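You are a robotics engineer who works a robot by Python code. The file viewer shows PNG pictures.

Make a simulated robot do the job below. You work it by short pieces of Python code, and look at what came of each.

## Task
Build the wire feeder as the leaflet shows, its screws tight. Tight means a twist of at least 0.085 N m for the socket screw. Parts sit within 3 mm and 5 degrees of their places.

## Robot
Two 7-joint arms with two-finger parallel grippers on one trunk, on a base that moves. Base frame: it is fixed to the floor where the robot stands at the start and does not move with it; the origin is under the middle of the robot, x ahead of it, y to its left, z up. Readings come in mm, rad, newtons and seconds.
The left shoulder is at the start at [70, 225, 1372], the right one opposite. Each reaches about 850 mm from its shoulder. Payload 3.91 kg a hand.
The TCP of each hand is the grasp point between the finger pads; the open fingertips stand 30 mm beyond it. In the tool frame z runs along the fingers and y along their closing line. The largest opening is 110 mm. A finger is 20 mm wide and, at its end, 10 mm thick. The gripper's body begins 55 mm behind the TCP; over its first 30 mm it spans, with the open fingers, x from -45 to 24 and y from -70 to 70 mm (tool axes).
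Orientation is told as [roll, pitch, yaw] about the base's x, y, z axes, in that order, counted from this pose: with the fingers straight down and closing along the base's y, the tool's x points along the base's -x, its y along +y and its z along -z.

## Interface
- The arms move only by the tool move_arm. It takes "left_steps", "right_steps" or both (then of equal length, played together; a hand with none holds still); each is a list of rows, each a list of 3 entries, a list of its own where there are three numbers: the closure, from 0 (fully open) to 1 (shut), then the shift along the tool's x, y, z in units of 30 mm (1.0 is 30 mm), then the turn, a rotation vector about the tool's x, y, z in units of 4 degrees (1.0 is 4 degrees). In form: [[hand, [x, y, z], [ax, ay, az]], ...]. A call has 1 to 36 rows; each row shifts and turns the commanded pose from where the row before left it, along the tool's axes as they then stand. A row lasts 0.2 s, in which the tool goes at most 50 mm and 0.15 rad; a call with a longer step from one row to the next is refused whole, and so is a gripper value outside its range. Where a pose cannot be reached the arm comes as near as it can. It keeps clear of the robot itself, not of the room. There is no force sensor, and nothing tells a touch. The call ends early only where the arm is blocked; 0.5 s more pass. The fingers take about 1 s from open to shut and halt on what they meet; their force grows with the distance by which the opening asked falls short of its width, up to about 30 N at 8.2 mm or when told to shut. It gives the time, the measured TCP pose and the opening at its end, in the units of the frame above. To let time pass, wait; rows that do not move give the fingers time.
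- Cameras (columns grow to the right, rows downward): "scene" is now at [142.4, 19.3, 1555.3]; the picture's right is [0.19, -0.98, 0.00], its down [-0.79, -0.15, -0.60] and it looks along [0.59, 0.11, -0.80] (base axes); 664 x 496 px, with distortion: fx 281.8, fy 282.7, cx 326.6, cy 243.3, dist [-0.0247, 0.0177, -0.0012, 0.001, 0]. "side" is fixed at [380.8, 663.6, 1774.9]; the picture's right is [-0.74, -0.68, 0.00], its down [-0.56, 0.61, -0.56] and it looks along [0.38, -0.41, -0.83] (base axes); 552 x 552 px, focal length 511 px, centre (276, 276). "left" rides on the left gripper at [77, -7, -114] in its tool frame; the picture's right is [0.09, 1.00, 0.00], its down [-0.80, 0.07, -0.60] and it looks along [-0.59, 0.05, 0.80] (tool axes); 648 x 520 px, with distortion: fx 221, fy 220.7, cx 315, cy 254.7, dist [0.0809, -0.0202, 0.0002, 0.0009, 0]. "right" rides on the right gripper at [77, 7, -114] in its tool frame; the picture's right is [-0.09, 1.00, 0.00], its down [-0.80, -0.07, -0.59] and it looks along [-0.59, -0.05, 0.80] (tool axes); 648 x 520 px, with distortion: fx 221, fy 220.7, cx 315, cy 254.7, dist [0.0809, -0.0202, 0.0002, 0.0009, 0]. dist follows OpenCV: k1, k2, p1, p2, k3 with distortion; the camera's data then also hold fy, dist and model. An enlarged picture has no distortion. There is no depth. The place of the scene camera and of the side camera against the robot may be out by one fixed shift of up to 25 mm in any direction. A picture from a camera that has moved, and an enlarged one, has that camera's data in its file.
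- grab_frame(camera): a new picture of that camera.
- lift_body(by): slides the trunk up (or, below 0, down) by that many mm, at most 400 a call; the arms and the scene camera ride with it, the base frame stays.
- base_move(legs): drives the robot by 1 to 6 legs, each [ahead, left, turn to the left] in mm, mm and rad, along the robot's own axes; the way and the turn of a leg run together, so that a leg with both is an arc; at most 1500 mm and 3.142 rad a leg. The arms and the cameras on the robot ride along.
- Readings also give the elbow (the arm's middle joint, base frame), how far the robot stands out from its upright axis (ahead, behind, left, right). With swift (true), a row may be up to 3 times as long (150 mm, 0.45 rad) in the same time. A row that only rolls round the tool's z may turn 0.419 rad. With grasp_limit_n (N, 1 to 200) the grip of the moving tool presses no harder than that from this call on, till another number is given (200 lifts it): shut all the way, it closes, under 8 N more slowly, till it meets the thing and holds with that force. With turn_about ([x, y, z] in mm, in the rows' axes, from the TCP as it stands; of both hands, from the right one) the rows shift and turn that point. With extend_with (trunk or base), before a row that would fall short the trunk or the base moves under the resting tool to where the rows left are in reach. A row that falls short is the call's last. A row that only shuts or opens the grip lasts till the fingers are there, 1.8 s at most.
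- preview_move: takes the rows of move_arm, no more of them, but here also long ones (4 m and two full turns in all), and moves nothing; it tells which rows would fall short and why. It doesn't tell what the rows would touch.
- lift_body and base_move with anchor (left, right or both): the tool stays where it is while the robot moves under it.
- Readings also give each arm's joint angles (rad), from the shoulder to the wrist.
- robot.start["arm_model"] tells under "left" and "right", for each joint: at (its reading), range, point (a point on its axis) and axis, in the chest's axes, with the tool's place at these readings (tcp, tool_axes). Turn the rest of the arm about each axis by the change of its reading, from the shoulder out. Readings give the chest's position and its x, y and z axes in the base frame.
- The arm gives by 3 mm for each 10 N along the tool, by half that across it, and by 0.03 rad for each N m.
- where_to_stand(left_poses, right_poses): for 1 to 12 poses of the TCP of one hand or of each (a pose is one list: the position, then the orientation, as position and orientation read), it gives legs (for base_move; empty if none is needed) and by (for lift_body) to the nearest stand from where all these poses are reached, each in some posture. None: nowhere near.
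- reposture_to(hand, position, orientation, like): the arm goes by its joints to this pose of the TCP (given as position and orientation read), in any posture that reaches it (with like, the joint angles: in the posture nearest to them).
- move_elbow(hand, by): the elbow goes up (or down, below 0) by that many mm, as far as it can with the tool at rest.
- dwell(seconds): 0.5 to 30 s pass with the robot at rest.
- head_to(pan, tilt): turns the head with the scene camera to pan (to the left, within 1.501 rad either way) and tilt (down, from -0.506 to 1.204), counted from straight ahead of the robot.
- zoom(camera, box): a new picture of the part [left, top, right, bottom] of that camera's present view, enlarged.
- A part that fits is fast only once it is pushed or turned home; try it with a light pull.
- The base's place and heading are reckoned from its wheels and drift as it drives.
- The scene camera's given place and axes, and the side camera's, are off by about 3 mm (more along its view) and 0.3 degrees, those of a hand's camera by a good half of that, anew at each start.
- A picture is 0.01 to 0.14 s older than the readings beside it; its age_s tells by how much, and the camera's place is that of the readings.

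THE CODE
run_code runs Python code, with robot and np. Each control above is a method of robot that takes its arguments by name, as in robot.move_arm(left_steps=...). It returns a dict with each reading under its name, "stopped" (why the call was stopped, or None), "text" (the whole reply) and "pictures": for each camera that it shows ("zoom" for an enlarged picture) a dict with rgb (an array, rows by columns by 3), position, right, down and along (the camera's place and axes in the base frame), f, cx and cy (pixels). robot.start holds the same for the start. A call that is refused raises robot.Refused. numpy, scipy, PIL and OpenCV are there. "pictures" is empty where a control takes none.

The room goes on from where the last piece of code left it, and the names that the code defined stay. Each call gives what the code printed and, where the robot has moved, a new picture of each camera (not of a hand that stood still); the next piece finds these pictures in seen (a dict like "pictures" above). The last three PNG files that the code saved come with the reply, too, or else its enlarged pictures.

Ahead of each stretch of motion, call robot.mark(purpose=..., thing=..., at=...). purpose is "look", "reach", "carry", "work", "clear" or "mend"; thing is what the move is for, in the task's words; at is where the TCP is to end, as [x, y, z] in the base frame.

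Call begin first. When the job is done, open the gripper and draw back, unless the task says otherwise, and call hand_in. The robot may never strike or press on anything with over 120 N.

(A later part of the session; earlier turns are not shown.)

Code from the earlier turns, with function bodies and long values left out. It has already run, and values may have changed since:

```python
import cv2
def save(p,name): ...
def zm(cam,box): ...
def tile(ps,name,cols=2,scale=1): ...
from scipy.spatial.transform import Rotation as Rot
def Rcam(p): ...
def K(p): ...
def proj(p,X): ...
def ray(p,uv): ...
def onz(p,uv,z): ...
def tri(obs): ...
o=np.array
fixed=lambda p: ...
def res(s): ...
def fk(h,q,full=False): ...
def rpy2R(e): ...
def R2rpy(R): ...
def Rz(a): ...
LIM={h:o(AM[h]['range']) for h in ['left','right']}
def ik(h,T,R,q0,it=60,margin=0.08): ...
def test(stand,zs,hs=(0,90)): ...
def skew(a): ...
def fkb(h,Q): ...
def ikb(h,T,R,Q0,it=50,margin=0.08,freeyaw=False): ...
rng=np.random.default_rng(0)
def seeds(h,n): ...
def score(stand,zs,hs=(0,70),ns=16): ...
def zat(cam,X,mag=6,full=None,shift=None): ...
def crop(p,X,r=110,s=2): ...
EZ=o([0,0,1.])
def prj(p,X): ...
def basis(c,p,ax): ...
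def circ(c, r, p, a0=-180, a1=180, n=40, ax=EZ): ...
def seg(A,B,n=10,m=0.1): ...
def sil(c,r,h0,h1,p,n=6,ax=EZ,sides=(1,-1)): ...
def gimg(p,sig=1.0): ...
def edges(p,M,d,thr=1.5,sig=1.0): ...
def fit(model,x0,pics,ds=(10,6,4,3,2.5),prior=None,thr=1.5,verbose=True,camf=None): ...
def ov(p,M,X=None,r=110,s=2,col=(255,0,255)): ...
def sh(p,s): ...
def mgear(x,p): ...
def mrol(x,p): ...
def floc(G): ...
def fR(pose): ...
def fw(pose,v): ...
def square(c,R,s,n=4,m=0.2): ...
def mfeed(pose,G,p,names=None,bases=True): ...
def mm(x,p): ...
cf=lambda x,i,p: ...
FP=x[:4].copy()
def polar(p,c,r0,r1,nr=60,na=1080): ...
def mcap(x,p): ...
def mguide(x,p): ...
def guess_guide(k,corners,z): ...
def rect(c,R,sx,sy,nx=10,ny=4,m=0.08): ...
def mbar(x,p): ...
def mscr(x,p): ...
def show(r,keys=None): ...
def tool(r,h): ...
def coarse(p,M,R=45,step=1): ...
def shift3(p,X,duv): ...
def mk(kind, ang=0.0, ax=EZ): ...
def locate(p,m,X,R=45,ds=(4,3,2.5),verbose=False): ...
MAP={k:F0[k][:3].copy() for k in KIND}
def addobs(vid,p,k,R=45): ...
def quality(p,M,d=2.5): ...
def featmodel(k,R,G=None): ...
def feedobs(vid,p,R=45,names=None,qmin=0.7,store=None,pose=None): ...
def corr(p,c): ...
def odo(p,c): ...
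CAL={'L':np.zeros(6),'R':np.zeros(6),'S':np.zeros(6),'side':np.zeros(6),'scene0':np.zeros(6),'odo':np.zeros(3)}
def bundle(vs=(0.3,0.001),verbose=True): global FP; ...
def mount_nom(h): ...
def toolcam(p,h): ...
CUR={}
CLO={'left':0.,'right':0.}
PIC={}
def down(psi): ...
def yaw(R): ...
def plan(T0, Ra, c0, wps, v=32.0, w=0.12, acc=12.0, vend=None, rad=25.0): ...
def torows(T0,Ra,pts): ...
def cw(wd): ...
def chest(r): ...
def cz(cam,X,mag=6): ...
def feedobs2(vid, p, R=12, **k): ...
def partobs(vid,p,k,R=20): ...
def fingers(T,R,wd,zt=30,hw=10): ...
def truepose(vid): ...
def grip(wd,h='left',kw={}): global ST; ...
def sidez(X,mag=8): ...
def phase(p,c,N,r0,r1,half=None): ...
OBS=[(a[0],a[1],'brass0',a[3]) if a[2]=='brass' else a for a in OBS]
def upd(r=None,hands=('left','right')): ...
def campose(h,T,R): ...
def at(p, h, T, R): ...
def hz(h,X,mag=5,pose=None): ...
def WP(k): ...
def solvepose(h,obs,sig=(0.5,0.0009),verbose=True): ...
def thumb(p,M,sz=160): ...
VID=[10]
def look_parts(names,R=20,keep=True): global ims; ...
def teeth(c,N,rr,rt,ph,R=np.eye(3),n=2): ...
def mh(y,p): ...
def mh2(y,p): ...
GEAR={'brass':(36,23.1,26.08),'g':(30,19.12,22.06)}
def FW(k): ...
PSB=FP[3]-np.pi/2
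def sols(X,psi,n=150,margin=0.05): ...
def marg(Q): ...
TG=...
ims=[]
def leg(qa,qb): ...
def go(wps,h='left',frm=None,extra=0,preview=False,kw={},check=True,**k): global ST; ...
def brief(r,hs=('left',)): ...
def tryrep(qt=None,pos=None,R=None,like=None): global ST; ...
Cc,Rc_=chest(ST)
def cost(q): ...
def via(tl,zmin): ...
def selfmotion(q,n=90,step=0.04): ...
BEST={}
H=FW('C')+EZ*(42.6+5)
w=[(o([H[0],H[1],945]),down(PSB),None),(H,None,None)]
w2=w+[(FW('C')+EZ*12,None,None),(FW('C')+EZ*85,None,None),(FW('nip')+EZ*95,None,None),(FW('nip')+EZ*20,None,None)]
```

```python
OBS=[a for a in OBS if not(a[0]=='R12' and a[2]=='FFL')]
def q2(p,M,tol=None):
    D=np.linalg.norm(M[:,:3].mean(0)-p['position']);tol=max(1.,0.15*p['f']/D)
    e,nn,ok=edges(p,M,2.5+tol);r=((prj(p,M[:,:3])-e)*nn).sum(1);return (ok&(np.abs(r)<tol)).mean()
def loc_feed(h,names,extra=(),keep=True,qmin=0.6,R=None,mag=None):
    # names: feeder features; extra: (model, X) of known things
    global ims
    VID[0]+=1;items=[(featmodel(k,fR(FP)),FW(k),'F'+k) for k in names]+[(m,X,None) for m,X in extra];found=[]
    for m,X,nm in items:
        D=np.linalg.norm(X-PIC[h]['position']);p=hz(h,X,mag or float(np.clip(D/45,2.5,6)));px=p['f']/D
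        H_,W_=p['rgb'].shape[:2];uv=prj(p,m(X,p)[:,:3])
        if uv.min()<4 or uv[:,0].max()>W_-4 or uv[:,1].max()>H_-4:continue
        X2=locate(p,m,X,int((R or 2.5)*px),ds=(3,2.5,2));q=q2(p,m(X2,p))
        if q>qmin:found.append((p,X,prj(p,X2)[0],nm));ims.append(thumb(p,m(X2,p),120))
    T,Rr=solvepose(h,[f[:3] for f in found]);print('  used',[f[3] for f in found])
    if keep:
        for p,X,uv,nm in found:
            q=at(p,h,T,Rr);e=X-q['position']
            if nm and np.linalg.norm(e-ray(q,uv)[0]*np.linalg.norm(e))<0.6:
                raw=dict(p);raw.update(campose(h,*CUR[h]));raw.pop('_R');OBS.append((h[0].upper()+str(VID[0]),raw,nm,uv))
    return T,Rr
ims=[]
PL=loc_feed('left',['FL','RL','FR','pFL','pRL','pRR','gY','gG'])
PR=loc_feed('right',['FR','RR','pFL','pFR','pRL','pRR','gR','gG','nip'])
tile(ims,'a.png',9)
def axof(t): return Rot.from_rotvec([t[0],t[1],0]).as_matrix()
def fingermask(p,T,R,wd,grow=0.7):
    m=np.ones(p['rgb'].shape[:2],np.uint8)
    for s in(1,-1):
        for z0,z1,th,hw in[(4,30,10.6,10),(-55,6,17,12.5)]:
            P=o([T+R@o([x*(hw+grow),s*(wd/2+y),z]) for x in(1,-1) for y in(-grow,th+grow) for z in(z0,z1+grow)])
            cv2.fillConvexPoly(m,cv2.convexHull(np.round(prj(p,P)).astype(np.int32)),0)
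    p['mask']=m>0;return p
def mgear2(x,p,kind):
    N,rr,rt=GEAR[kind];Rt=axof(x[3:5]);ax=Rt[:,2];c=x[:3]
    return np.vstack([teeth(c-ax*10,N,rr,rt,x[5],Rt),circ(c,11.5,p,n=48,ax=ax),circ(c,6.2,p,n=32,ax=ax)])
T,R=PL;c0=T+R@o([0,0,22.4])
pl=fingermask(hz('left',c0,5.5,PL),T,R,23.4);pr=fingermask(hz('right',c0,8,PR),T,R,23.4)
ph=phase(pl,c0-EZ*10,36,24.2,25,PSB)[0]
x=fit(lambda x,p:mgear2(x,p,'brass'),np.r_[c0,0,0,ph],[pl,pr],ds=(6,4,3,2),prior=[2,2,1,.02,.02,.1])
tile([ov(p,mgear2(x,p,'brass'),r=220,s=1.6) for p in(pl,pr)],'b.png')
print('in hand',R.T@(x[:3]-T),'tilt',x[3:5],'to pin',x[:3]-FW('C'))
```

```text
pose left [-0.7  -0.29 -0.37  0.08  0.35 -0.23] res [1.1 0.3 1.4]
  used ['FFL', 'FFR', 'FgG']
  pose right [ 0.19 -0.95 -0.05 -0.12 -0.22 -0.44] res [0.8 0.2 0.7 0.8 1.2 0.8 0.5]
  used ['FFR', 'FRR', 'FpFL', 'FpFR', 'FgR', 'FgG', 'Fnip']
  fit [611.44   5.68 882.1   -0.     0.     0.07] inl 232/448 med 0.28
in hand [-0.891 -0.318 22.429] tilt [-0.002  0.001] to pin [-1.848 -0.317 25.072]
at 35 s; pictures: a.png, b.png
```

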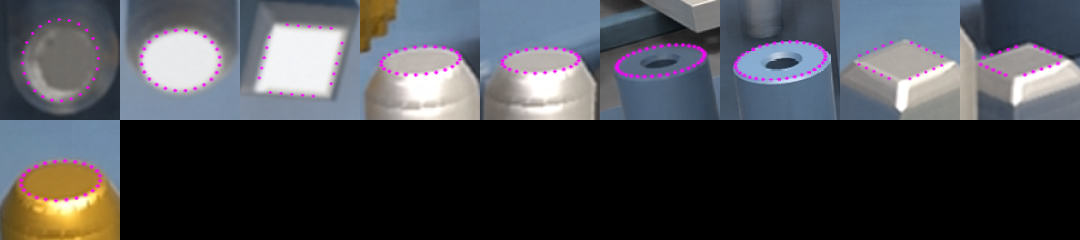

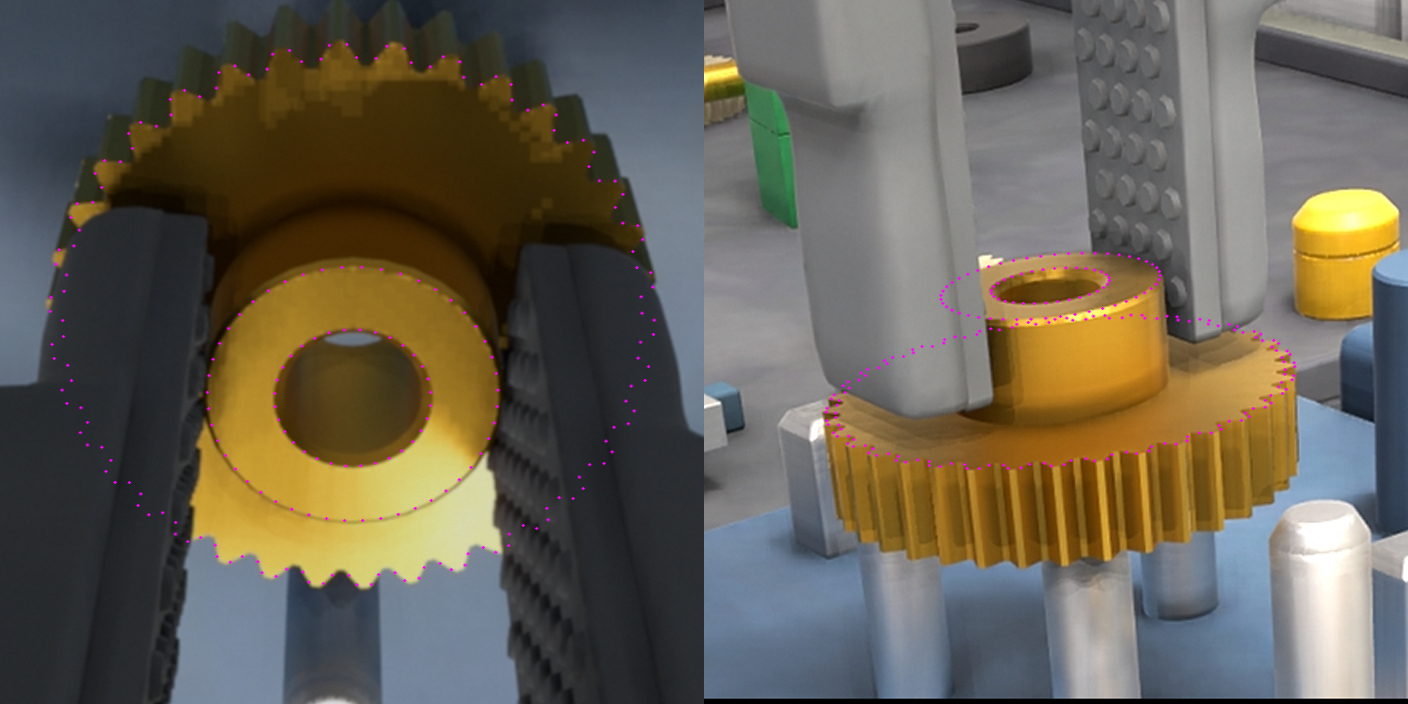

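```python
ims=[]
for h,P,k in[('left',PL,'pRL'),('left',PL,'pRR'),('left',PL,'pFL'),('right',PR,'pFR')]:
    p=hz(h,FW(k),5,P);c=FW(k)
    m=lambda y,p:np.vstack([circ(o([y[0],y[1],c[2]]),y[2],p,n=48),circ(o([y[0],y[1],c[2]]),y[3],p,n=32)])
    y=fit(m,[c[0],c[1],8.55,3.7],[p],ds=(3,2,2));print(y[:2]-c[:2]);ims.append(thumb(p,m(y,p),400))
tile(ims,'a.png',4)
d=FW('C')-x[:3];d[2]=0
T,R=PL
robot.mark(purpose='carry',thing='brass gear onto the centre pin',at=(T+d-EZ*35).tolist())
r=go([(T+d-EZ*2,None,None)],frm=PL,v=4,acc=4)
```

```text
fit [706.43  30.14   8.54   3.86] inl 64/80 med 0.11
[ 0.484 -0.19 ]
  fit [685.6  -57.76   8.59   3.78] inl 75/80 med 0.21
[ 0.406 -0.454]
  fit [581.42  59.8    8.52   3.87] inl 67/80 med 0.09
[ 0.106 -0.044]
  fit [560.59 -27.8    8.53   3.79] inl 68/80 med 0.10
[ 0.038 -0.003]
left [615.     5.88 903.02] [ 0.001  0.    -1.806] w 23.4 q [1.283, 0.583, -1.752, 1.609, -1.234, -0.257, 1.665] chest z 1340.4 t 35.8 
  rows 2 miss [ 1.21 -0.94  0.49] [ 1.3 -0.6  0.3]
at 36 s; pictures: scene, side, a.png
```

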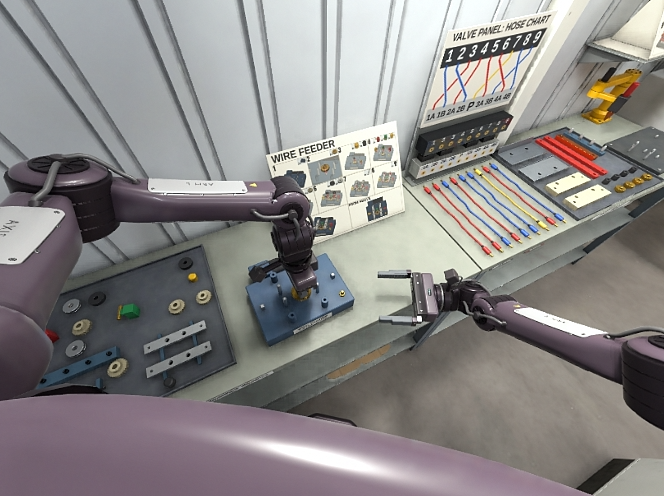

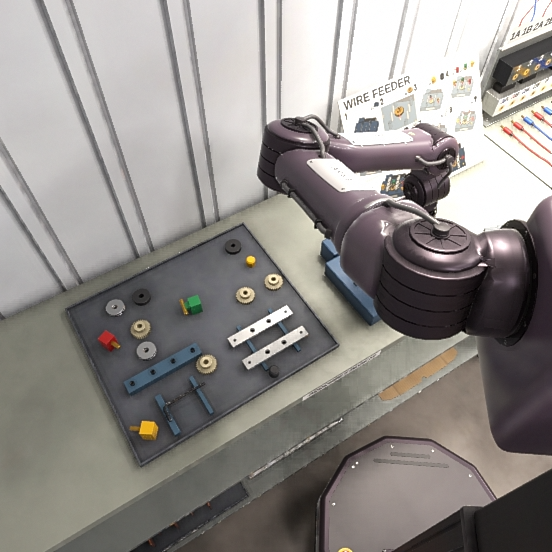

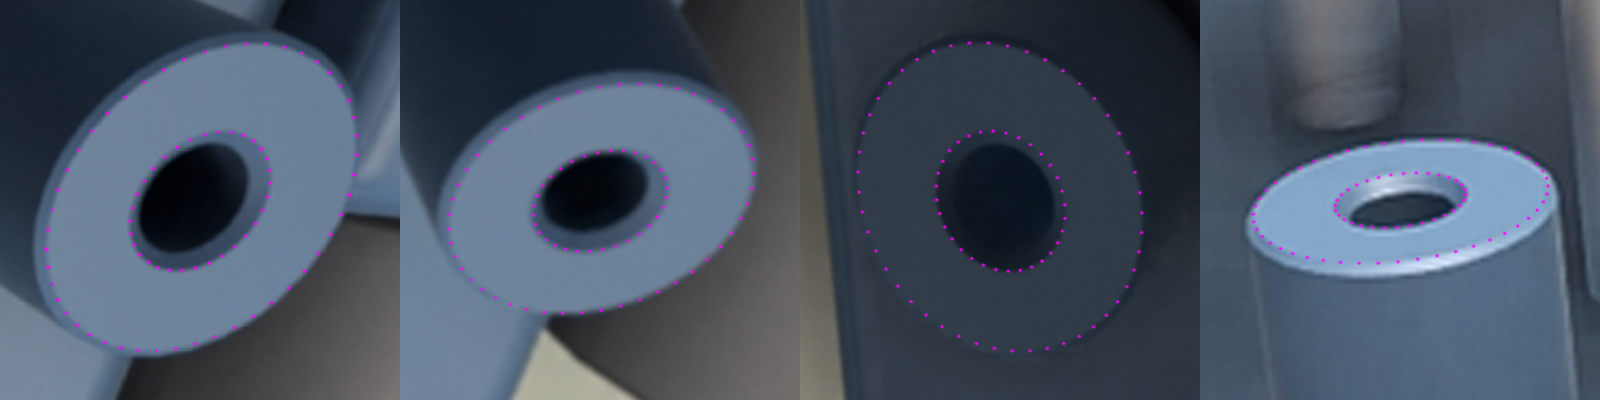

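```python
_fm=featmodel
def featmodel(k,R,G=None):
    if k[0]=='p':
        ax=R[:,2];return lambda c,p:np.vstack([circ(c,8.53,p,n=40,ax=ax),circ(c,3.83,p,n=24,ax=ax)])
    return _fm(k,R,G)
PL0=PL;hold=PL[1].T@(x[:3]-PL[0])
ims=[]
PL=loc_feed('left',['FL','RL','FR','pFL','pRL','pRR','gY','gG'])
PR=loc_feed('right',['FR','RR','pFL','pFR','pRL','pRR','gR','gG','nip'])
print('moved',PL[0]-PL0[0],'asked',d,'to pin',PL[0]+PL[1]@hold-FW('C'))
bundle((0.5,0.0009))
```

```text
pose left [-0.67  0.03 -0.61 -0.03  0.79 -0.01] res [2.1 0.4 1.6 0.6 1.1 1.  0.3]
  used ['FFL', 'FRL', 'FFR', 'FpFL', 'FpRL', 'FpRR', 'FgG']
  pose right [ 0.2  -0.83 -0.01 -0.03  0.1  -0.41] res [0.6 0.3 0.3 0.2 0.5 0.7 1.5 0.9 0.3]
  used ['FFR', 'FRR', 'FpFL', 'FpFR', 'FpRL', 'FpRR', 'FgR', 'FgG', 'Fnip']
moved [ 2.387 -0.595 -2.116] asked [1.848 0.317 0.   ] to pin [ 0.535 -0.885 22.955]
L [ -0.65   3.65 -12.33] [ -2.7 -10.9   0.1] +- [0.84 0.77 0.84]
R [ 6.97 12.6  -9.82] [-32.2  30.4 -21.1] +- [0.83 0.74 0.91]
S [-11.31  16.48 -44.15] [-30.  -18.9   2.6] +- [2.15 2.69 2.4 ]
side [-37.48  43.34 -33.13] [-35.7 -19.1   4.7] +- [5.76 8.21 1.83]
scene0 [-8.73 -8.44 -9.47] [-7.1 -1.3 19.4] +- [3.9  4.73 5.27]
odo [ 1.36 -7.23  0.01] [] +- [1.33 5.54 0.  ]
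side 52 rms 12.39  
scene0 19 rms 19.19  
L1 28 rms 17.39 [ 1.9   1.13 -0.21] [3.5 2.6 0.5]
R1 11 rms 3.83 [-1.37  0.75  0.28] [-0.5  1.6 -1.3]
S1 10 rms 2.18 [1.06 1.65 0.03] [-0.1  0.1  0.6]
L0 9 rms 3.48 [-0.86  0.26 -0.74] [-0.5 -0.1 -1.1]
R2 14 rms 4.06 [ 1.95 -0.43  0.56] [-1.1 -1.3  2.1]
S2 20 rms 1.90 [-0.13 -0.07  0.72] [0.3 0.6 0.4]
L3 13 rms 1.91 [ 0.41 -1.66 -0.06] [-3.5 -3.7  0.5]
L4 3 rms 0.46 [ 1.54 -1.67 -1.2 ] [-0.5 -0.2 -0.2]
R4 16 rms 2.95 [-0.1  -0.   -0.04] [ 1.7 -1.1  0.6]
S4 17 rms 20.72 [-0.67 -0.5  -0.02] [ 0.9 -1.1 -0.3]
L5 1 rms 1.16 [ 0.38 -0.44  0.25] [0.  0.3 0. ]
L11 2 rms 0.96 [ 0.05 -0.39  0.16] [0.1 0.5 0.1]
L12 11 rms 30.30 [-2.55  2.1   0.7 ] [1.6 0.9 0.4]
S12 11 rms 3.25 [-1.74 -0.15  0.19] [ 0.5  1.3 -0.3]
R12 14 rms 1.78 [-0.38 -0.41 -0.65] [2.2 1.2 0.1]
R13 7 rms 2.02 [ 0.14 -0.56 -0.38] [-0.  -0.6  0.1]
L14 7 rms 2.98 [-1.18  1.26  0.33] [-0.5  0.7 -0.7]
R15 9 rms 2.16 [0.02 0.77 0.11] [-1.9  0.7 -1.7]
FP [614.064   4.845 829.45   -0.231] +- [0.691 0.438 0.675 0.001] {'pa': 47.24, 'pb': 42.62, 'pf': 44.81, 'ga': 105.77, 'gb': 20.86, 'gg': 46.57, 'na': 105.82, 'nb': -40.13, 'hp': 42.61, 'hpost': 31.91, 'hg': 17.5, 'hn': 15.59}
{'gear': 818.91, 'steel': 814.15, 'black': 807.12, 'cap': 816.02, 'guide': 835.64, 'bar': 811.87, 'screw': 818.21}
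at 36 s; pictures: 402_zoom.png, 403_zoom.png, 404_zoom.png
```

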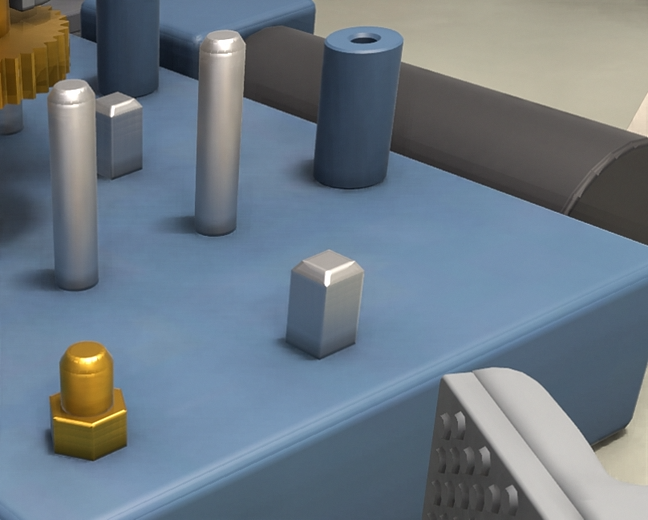

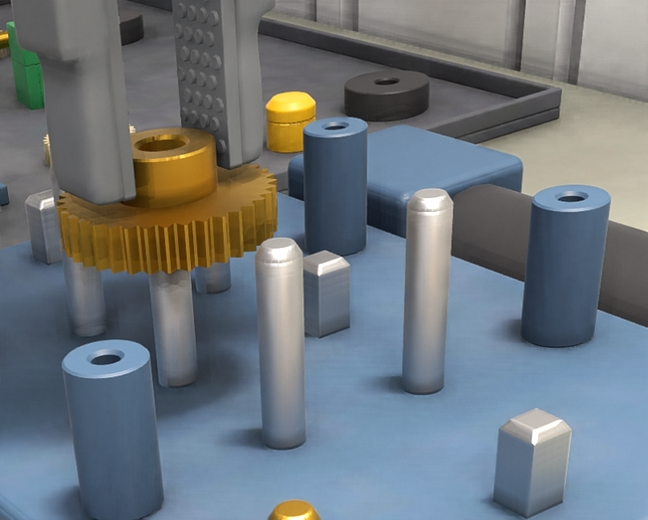

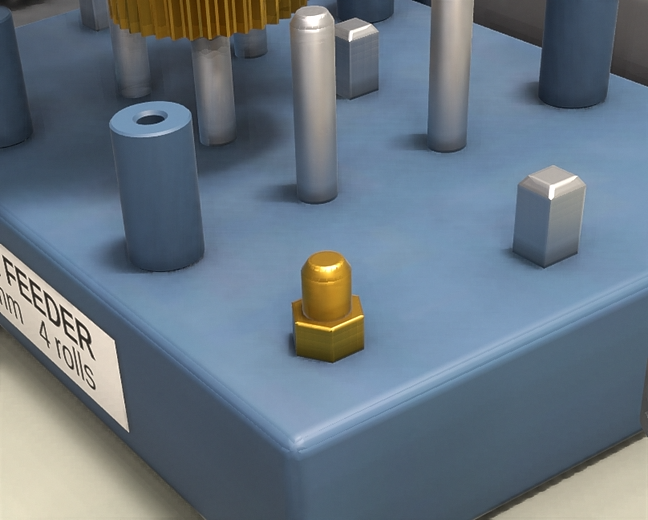

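```python
first=[a for a in OBS if a[0]=='L12'][0][1]['position']
OBS=[('L12b',)+a[1:] if a[0]=='L12' and np.linalg.norm(a[1]['position']-first)>5 else a for a in OBS]
VID[0]=20
CAL.update(L=o([-0.91,-0.7,2.34,-2.4e-3,-.4e-3,1.2e-3]),R=o([-1.57,-.3,.07,0,0,0]),S=o([-4.68,3.59,-1.71,-1.4e-3,-6e-3,3.2e-3]),side=o([-5.3,2.15,-9.35,.6e-3,2.4e-3,5.2e-3]),scene0=o([-3.35,-1.79,3.29,-1.9e-3,-.5e-3,9.1e-3]));VC={}
bundle((0.6,0.001),False);bundle((0.6,0.001))
```

```text
L [-1.11 -0.81  2.74] [-2.6  0.1  1.5] +- [0.69 0.59 0.64]
R [-1.4  -0.43  0.22] [ 0.3  0.2 -0.2] +- [0.66 0.45 0.74]
S [-4.91  3.78 -1.07] [-1.4 -6.   3.4] +- [0.88 0.94 1.08]
side [-5.15  2.22 -8.36] [0.6 2.4 5.3] +- [1.67 1.77 1.23]
scene0 [-3.44 -1.87  4.07] [-1.9 -0.6  9.2] +- [1.46 1.57 1.52]
odo [ 3.13 -0.35  0.01] [] +- [1.17 1.49 0.  ]
side 52 rms 0.13  
scene0 19 rms 0.11  
L1 28 rms 0.09 [ 0.04 -0.26  0.2 ] [-0.5 -0.3 -1.1]
R1 11 rms 0.18 [-0.21  0.3  -0.12] [0.7 0.  1. ]
S1 10 rms 0.15 [ 0.01 -0.06 -0.18] [ 0.1 -0.  -0.1]
L0 9 rms 0.11 [-0.   -0.19  0.29] [-0.3 -0.8 -0.5]
R2 14 rms 0.23 [-1.1  -0.81  0.62] [-0.5  0.9 -0.4]
S2 20 rms 0.13 [-0.01 -0.01  0.13] [ 0.1 -0.1 -0. ]
L3 13 rms 0.10 [ 0.11  0.16 -0.98] [0.3 0.1 0.9]
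L4 3 rms 0.06 [-0.59 -0.3   0.38] [-0.1  0.4  0.1]
R4 16 rms 0.06 [ 0.45 -0.3  -0.03] [-0.5 -0.7 -0.4]
S4 17 rms 0.09 [-0.06  0.13  0.05] [-0.2 -0.1  0.2]
L5 1 rms 0.04 [0.49 0.69 0.36] [ 0.3 -0.3  0.2]
L11 2 rms 0.01 [ 0.17 -0.18  0.12] [-0.1 -0.1 -0.1]
L12 8 rms 0.15 [ 0.1   0.22 -0.39] [0.1 0.2 0.1]
S12 11 rms 0.09 [ 0.04 -0.04 -0.  ] [-0.1  0.1  0.1]
R12 14 rms 0.07 [-0.24  0.35  0.2 ] [ 0.3  0.3 -0. ]
L12b 3 rms 0.11 [-0.25  0.05  0.3 ] [0.  0.5 0. ]
R13 7 rms 0.10 [ 0.46  0.24 -0.34] [-0.1 -0.4 -0. ]
L14 7 rms 0.13 [-0.24 -0.31  0.15] [0.  0.6 0.4]
R15 9 rms 0.08 [ 0.42  0.15 -0.27] [ 0.  -0.1 -0.2]
FP [613.346   6.154 826.691  -0.232] +- [0.651 0.382 0.635 0.001] {'pa': 44.99, 'pb': 41.02, 'pf': 43.5, 'ga': 101.92, 'gb': 20.36, 'gg': 45.33, 'na': 99.95, 'nb': -37.43, 'hp': 42.43, 'hpost': 31.36, 'hg': 16.93, 'hn': 17.76}
{'gear': 805.07, 'steel': 797.01, 'black': 797.06, 'cap': 806.27, 'guide': 821.66, 'bar': 801.85, 'screw': 809.95}
at 36 s; pictures: none, as the robot has not moved
```

```python
ims=[]
PL=loc_feed('left',['FL','RL','FR','pFL','pRL','pRR','gG'],keep=False)
e=PL[0]+PL[1]@hold-FW('C');print(e)
T1=PL[0]-e*[1,1,0]
r=go([(T1-EZ*2.5,None,None),(o([T1[0],T1[1],868.6]),None,None)],frm=PL,v=6,acc=3,rad=1.5)
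tile([hz('left',FW('C'),2.2),hz('right',FW('C')-EZ*15,7)],'b.png',2,1.2)
```

```text
pose left [-0.3   0.22 -0.3  -0.06  0.63  0.03] res [1.9 0.4 1.5 0.6 0.9 0.6 0.3]
  used ['FFL', 'FRL', 'FFR', 'FpFL', 'FpRL', 'FpRR', 'FgG']
[ 0.848 -0.854 23.268]
left [613.75   7.52 867.7 ] [ 0.     0.001 -1.806] w 23.4 q [1.223, 0.555, -1.777, 1.532, -1.161, -0.284, 1.609] chest z 1340.5 t 37.4 
  rows 7 miss [-0.1   0.58 -0.9 ] [ 0.4 -0.  -0.4]
at 37 s; pictures: scene, left, side, b.png
```

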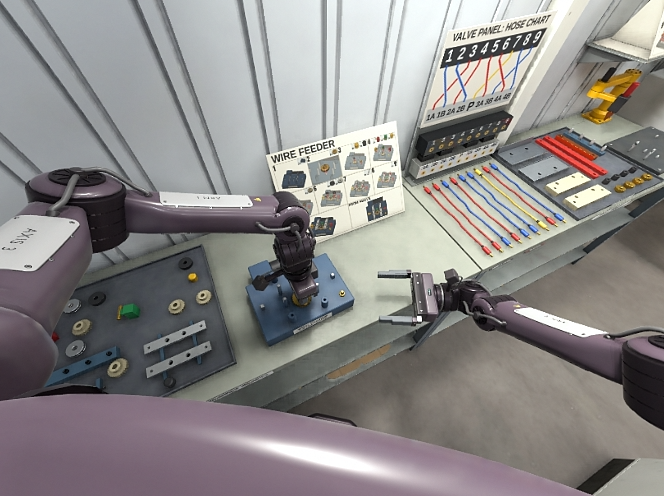

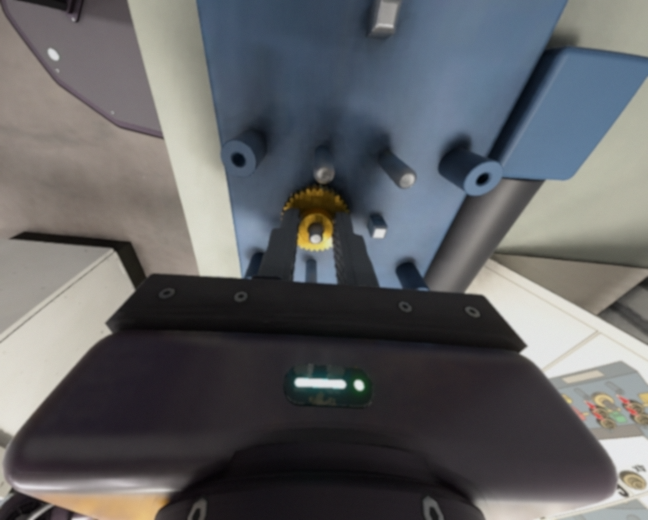

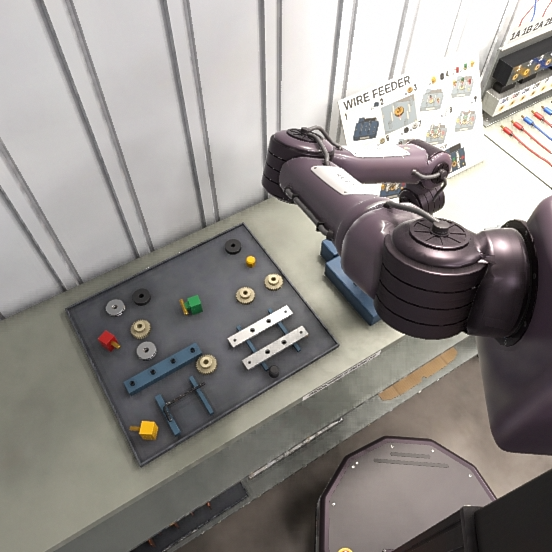

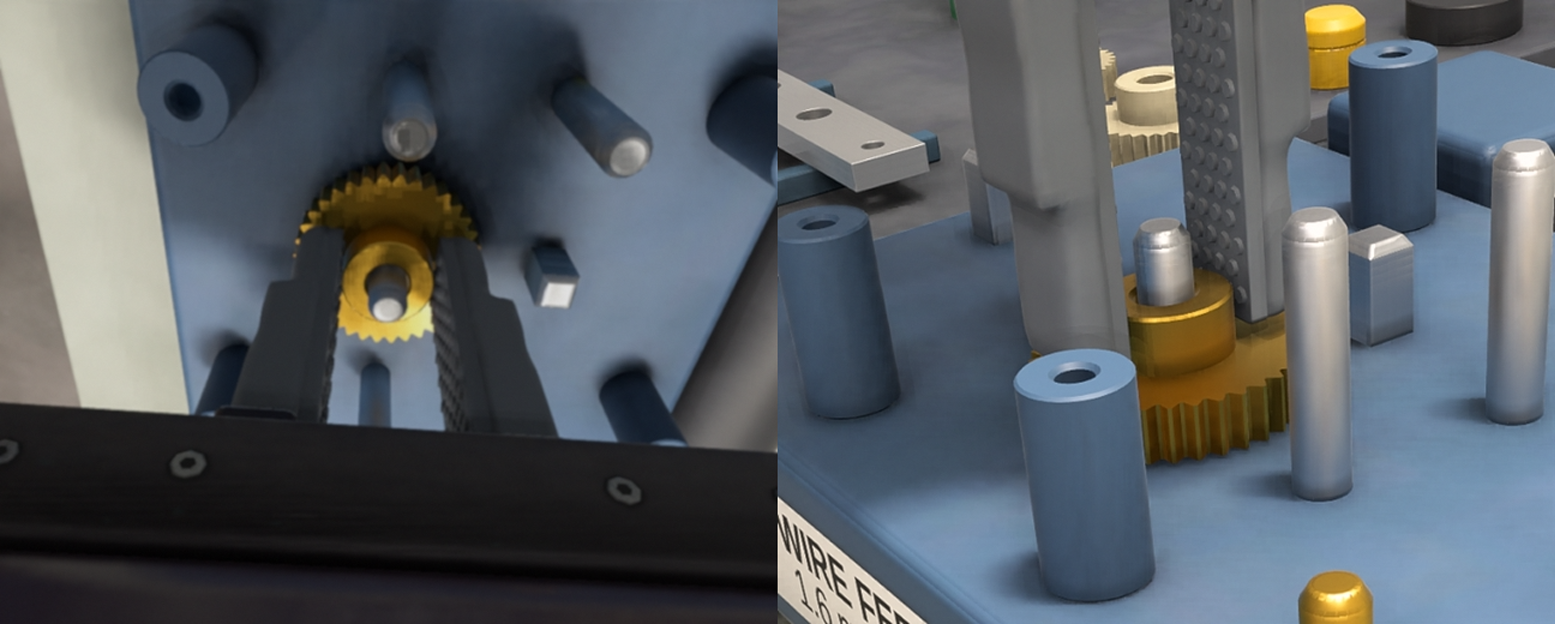

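```python
ims=[]
PR=loc_feed('right',['FR','RR','pFL','pFR','pRL','pRR','gR','gG','nip','C'])
PL=loc_feed('left',['FL','RL','pFL','pRL','gG','C'])
T,R=PL;c0=T+R@hold
pl=fingermask(hz('left',c0,5.5,PL),T,R,23.4);pr=fingermask(hz('right',c0,8,PR),T,R,23.4)
x=fit(lambda x,p:mgear2(x,p,'brass'),np.r_[c0,0,0,x[5]],[pl,pr],ds=(5,4,3,2),prior=[2,2,1,.02,.02,.1]);print('hub top over plate',x[2]-FP[2],x[:2]-FP[:2],'in hand',R.T@(x[:3]-T))
pr2=hz('right',fw(FP,(60,0,10)),6,PR)
def mb(y,p):return np.vstack([circ(fw(FP,(45,0,y[0])),y[1],p,-70,70,12),circ(fw(FP,(45,41,y[0])),y[1],p,-70,70,12),circ(fw(FP,(45,-43.5,y[0])),y[2],p,-70,70,16),circ(fw(FP,(45,84.5,y[0])),y[2],p,-70,70,16),
   sil(fw(FP,(45,0,0)),y[1],2,20,p),sil(fw(FP,(45,41,0)),y[1],2,25,p),sil(fw(FP,(45,-43.5,0)),y[2],2,25,p)])
y=fit(mb,[0,4.9,9],[pr2],ds=(4,3,2))
tile([ov(pr,mgear2(x,pr,'brass'),r=220,s=1.6),ov(pr2,mb(y,pr2),r=300,s=1.2)],'b.png')
def trip(wps,frm=None,h='left'):
    T0,Ra=frm or CUR[h];pts=[];R=Ra
    for T,R2 in wps:
        R=R if R2 is None else R2;pts.append((o(T,float),R,CLO[h]))
    print(robot.preview_move(**{h+'_steps':torows(T0,Ra,pts)})['text'])
def up(X,z): return o([X[0],X[1],z],float)
G=MAP['capK']+EZ*20.7
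trip([(up(T,915),None),(up(G,900),down(-0.9)),(G,None),(up(G,915),None),(up(FW('C'),925),down(PSB)),(up(FW('C'),885),None)])
```

```text
pose right [ 0.16 -0.48 -0.12 -0.22  0.4  -0.29] res [0.7 0.2 0.1 0.3 0.5 0.6 1.2 0.2 0.3 0.3]
  used ['FFR', 'FRR', 'FpFL', 'FpFR', 'FpRL', 'FpRR', 'FgR', 'FgG', 'Fnip', 'FC']
  pose left [ 0.5  -0.24  0.2  -0.15  0.02 -0.02] res [0.3 0.4 0.9 1.3 0.2]
  used ['FRL', 'FpFL', 'FpRL', 'FgG', 'FC']
  fit [613.51   6.63 845.51   0.     0.     0.07] inl 183/448 med 0.28
hub top over plate 18.82209205725144 [0.161 0.477] in hand [-0.814 -0.578 22.384]
  fit [-1.25  4.95  8.93] inl 86/92 med 0.18
every row is in reach
at 37 s; pictures: scene, side, b.png
```

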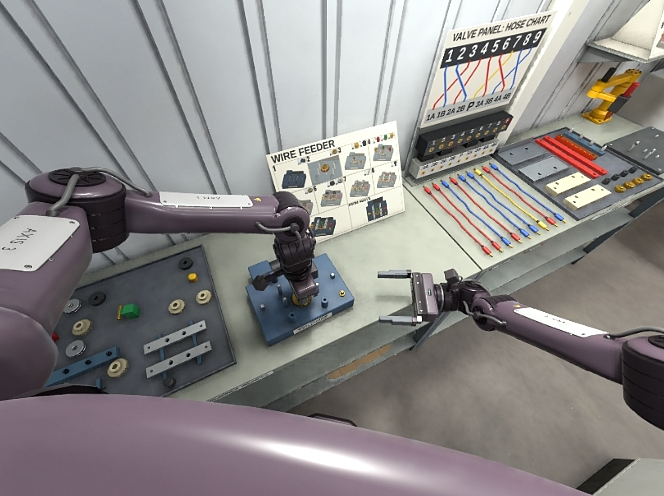

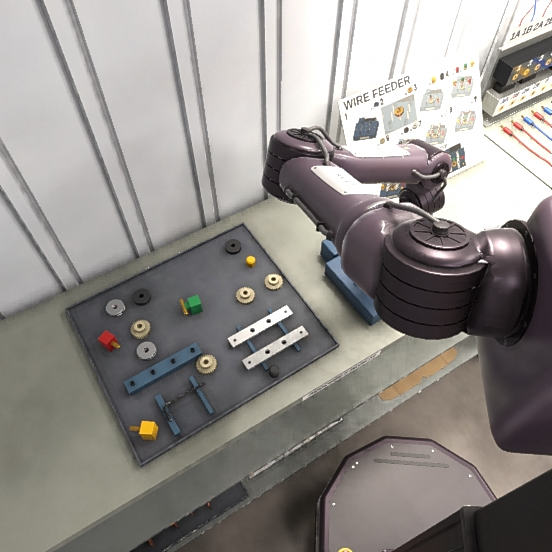

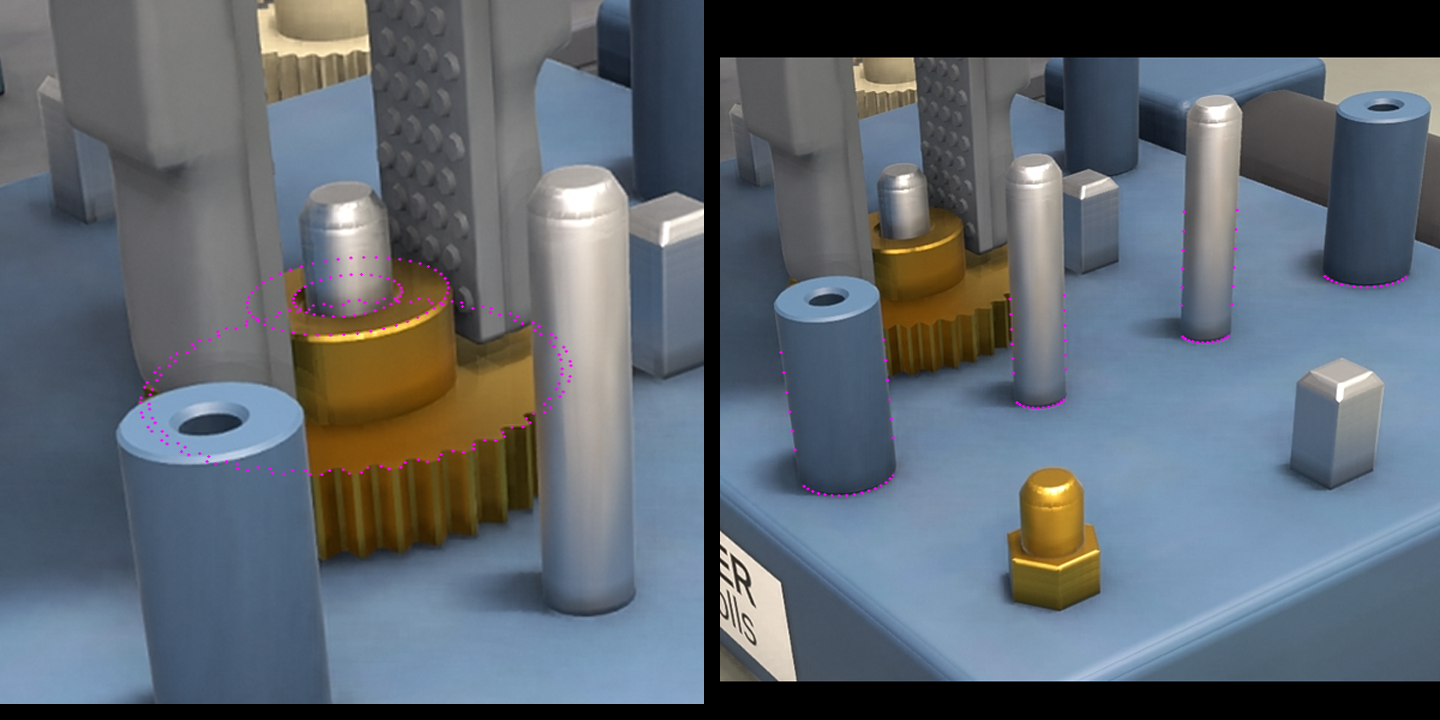

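```python
PLATE=FP[2]-1.25
def release(wd,thing,atp=None):
    robot.mark(purpose='clear',thing=thing,at=(CUR['left'][0]+EZ*50).tolist())
    return grip(wd)
release(33,'brass gear')
G=MAP['capK']+EZ*20.7
robot.mark(purpose='reach',thing='black cap',at=G.tolist())
T=PL[0]
r=go([(up(T,915),None,None),(up(G,905),down(-0.9),None),(G+EZ*24,None,None)],frm=PL,rad=25,vend=6)
ims=[];obs=look_parts(['capK','g3','barB'],25)
tile([hz('left',MAP['capK'],3),hz('right',FW('C'),6)],'b.png');tile(ims,'a.png',4)
```

```text
left [613.43   7.1  867.98] [-0.     0.001 -1.806] w 33.3 q [1.223, 0.553, -1.777, 1.531, -1.162, -0.283, 1.609] chest z 1340.5 t 38.4 
left [658.56 365.97 852.31] [-0.006  0.    -0.904] w 33.3 q [0.909, 1.66, -1.941, 2.098, -0.588, -0.391, 1.775] chest z 1340.5 t 43.1 
  rows 18 miss [0.12 0.8  1.35] [-3.4  4.8 -3.8]
   capK [-0.57 -0.69  0.  ] q 0.62
   g3 [-0.92 -0.93  0.  ] q 0.55
   barB [-0.76 -0.    0.  ] q 0.56
at 43 s; pictures: scene, left, side, b.png, a.png
```

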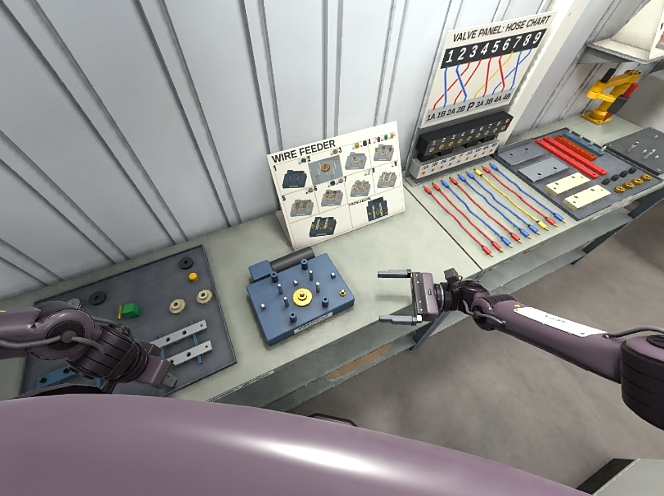

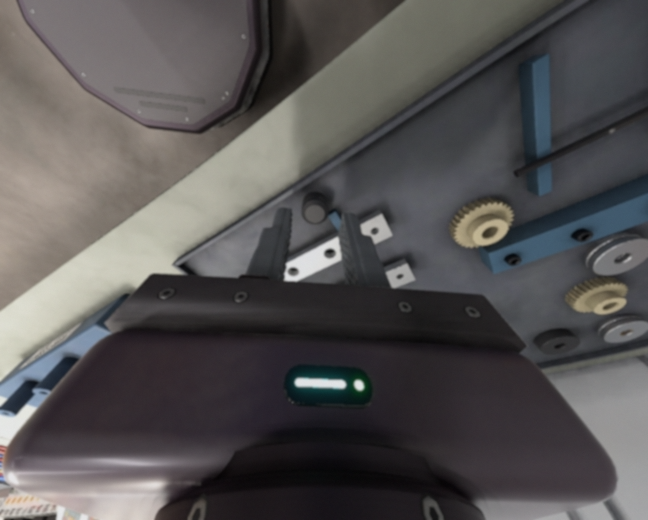

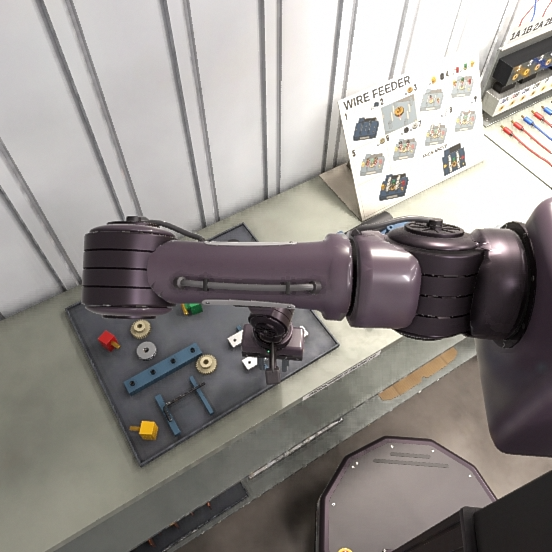

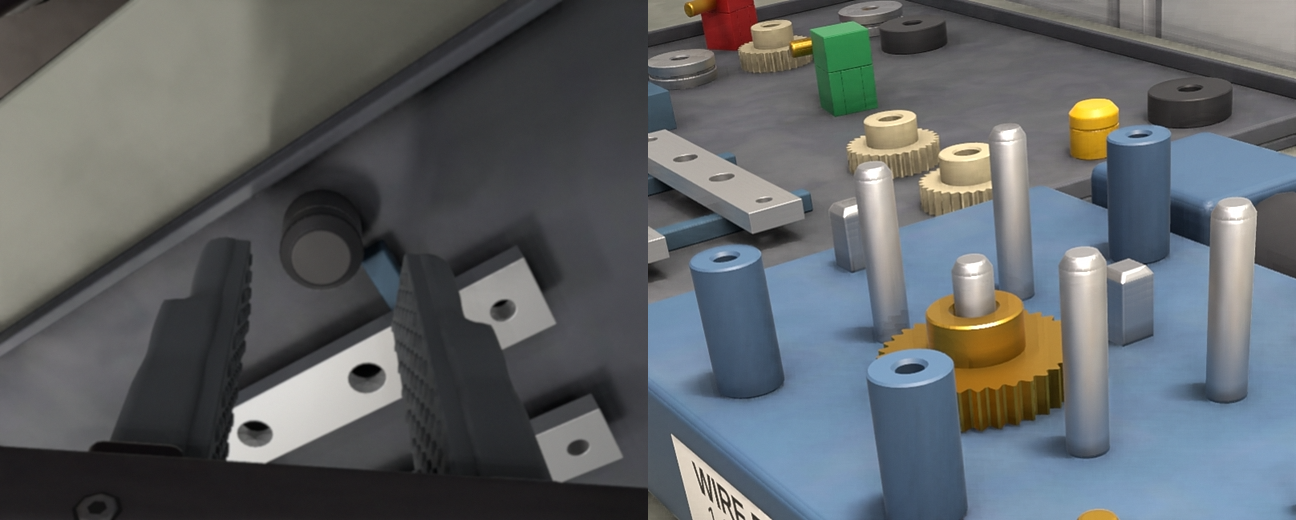

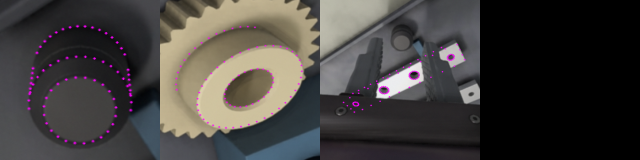

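```python
OBS=[a for a in OBS if not(a[0]=='L%d'%VID[0] and a[2]=='barB')]
PLt=solvepose('left',obs[:2])
p=hz('left',MAP['capK'],7,PLt);pr=hz('right',MAP['capY'],10,PR)
def mcap2(y,p,c=None,ax=EZ):
    c=y[:3] if c is None else c
    return np.vstack([circ(c,y[3],p,n=36,ax=ax),circ(c-ax*y[5],y[4],p,-180,180,40,ax),sil(c,y[4],-y[6],-y[5],p,6,ax),circ(c-ax*y[6],y[4],p,-70,70,20,ax)])
y=fit(mcap2,np.r_[MAP['capK'],7.6,11,3,21],[p],prior=[1,1,.05,1,1,1,1],ds=(5,4,3,2))
y2=fit(mcap2,np.r_[MAP['capY'],7.6,11,3,21],[pr],prior=[.3,.3,1,1,1,1,1],ds=(4,3,2))
tile([thumb(p,mcap2(y,p),600),thumb(pr,mcap2(y2,pr),600)],'b.png')
```

```text
pose left [ 0.43  0.79  0.37  0.24 -0.22  0.1 ] res [0.2 0.4]
  fit [658.3  365.27 806.27   7.44  10.94   3.4   19.46] inl 104/108 med 0.34
  fit [886.42 201.36 806.03   7.83  10.92   3.1   20.12] inl 78/108 med 0.32
at 43 s; pictures: b.png
```

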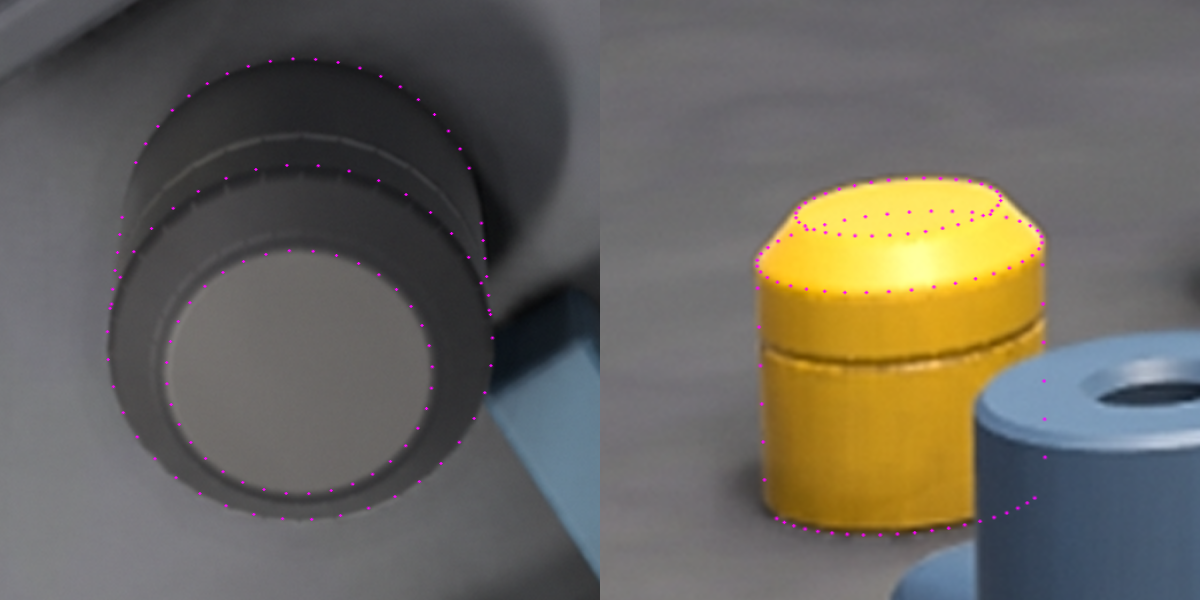

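```python
G=o([y[0],y[1],826.9])
r=go([(G+EZ*12,down(-0.9),None),(G,None,None)],frm=PLt,v=9,acc=5,vend=3,rad=5)
p1=hz('left',MAP['capK'],5)
X=locate(p1,mk('cap'),y[:3],40);print(X-y[:3])
if np.linalg.norm(X-y[:3])<3 and q2(p1,mk('cap')(X,p1))>0.4: r=grip(12)
tile([p1,hz('left',MAP['capK'],5)],'b.png')
```

```text
left [656.92 364.28 824.87] [ 0.003  0.002 -0.895] w 33.3 q [0.869, 1.564, -1.967, 2.019, -0.518, -0.405, 1.791] chest z 1340.5 t 44.4 
  rows 5 miss [-1.38 -1.   -2.03] [ 3.6 -1.1  5.2]
[-0.935 -0.646  0.   ]
left [656.86 364.27 824.94] [ 0.003 -0.006 -0.897] w 21.1 q [0.866, 1.567, -1.969, 2.025, -0.504, -0.41, 1.785] chest z 1340.5 t 45.3
at 45 s; pictures: scene, left, side, b.png
```

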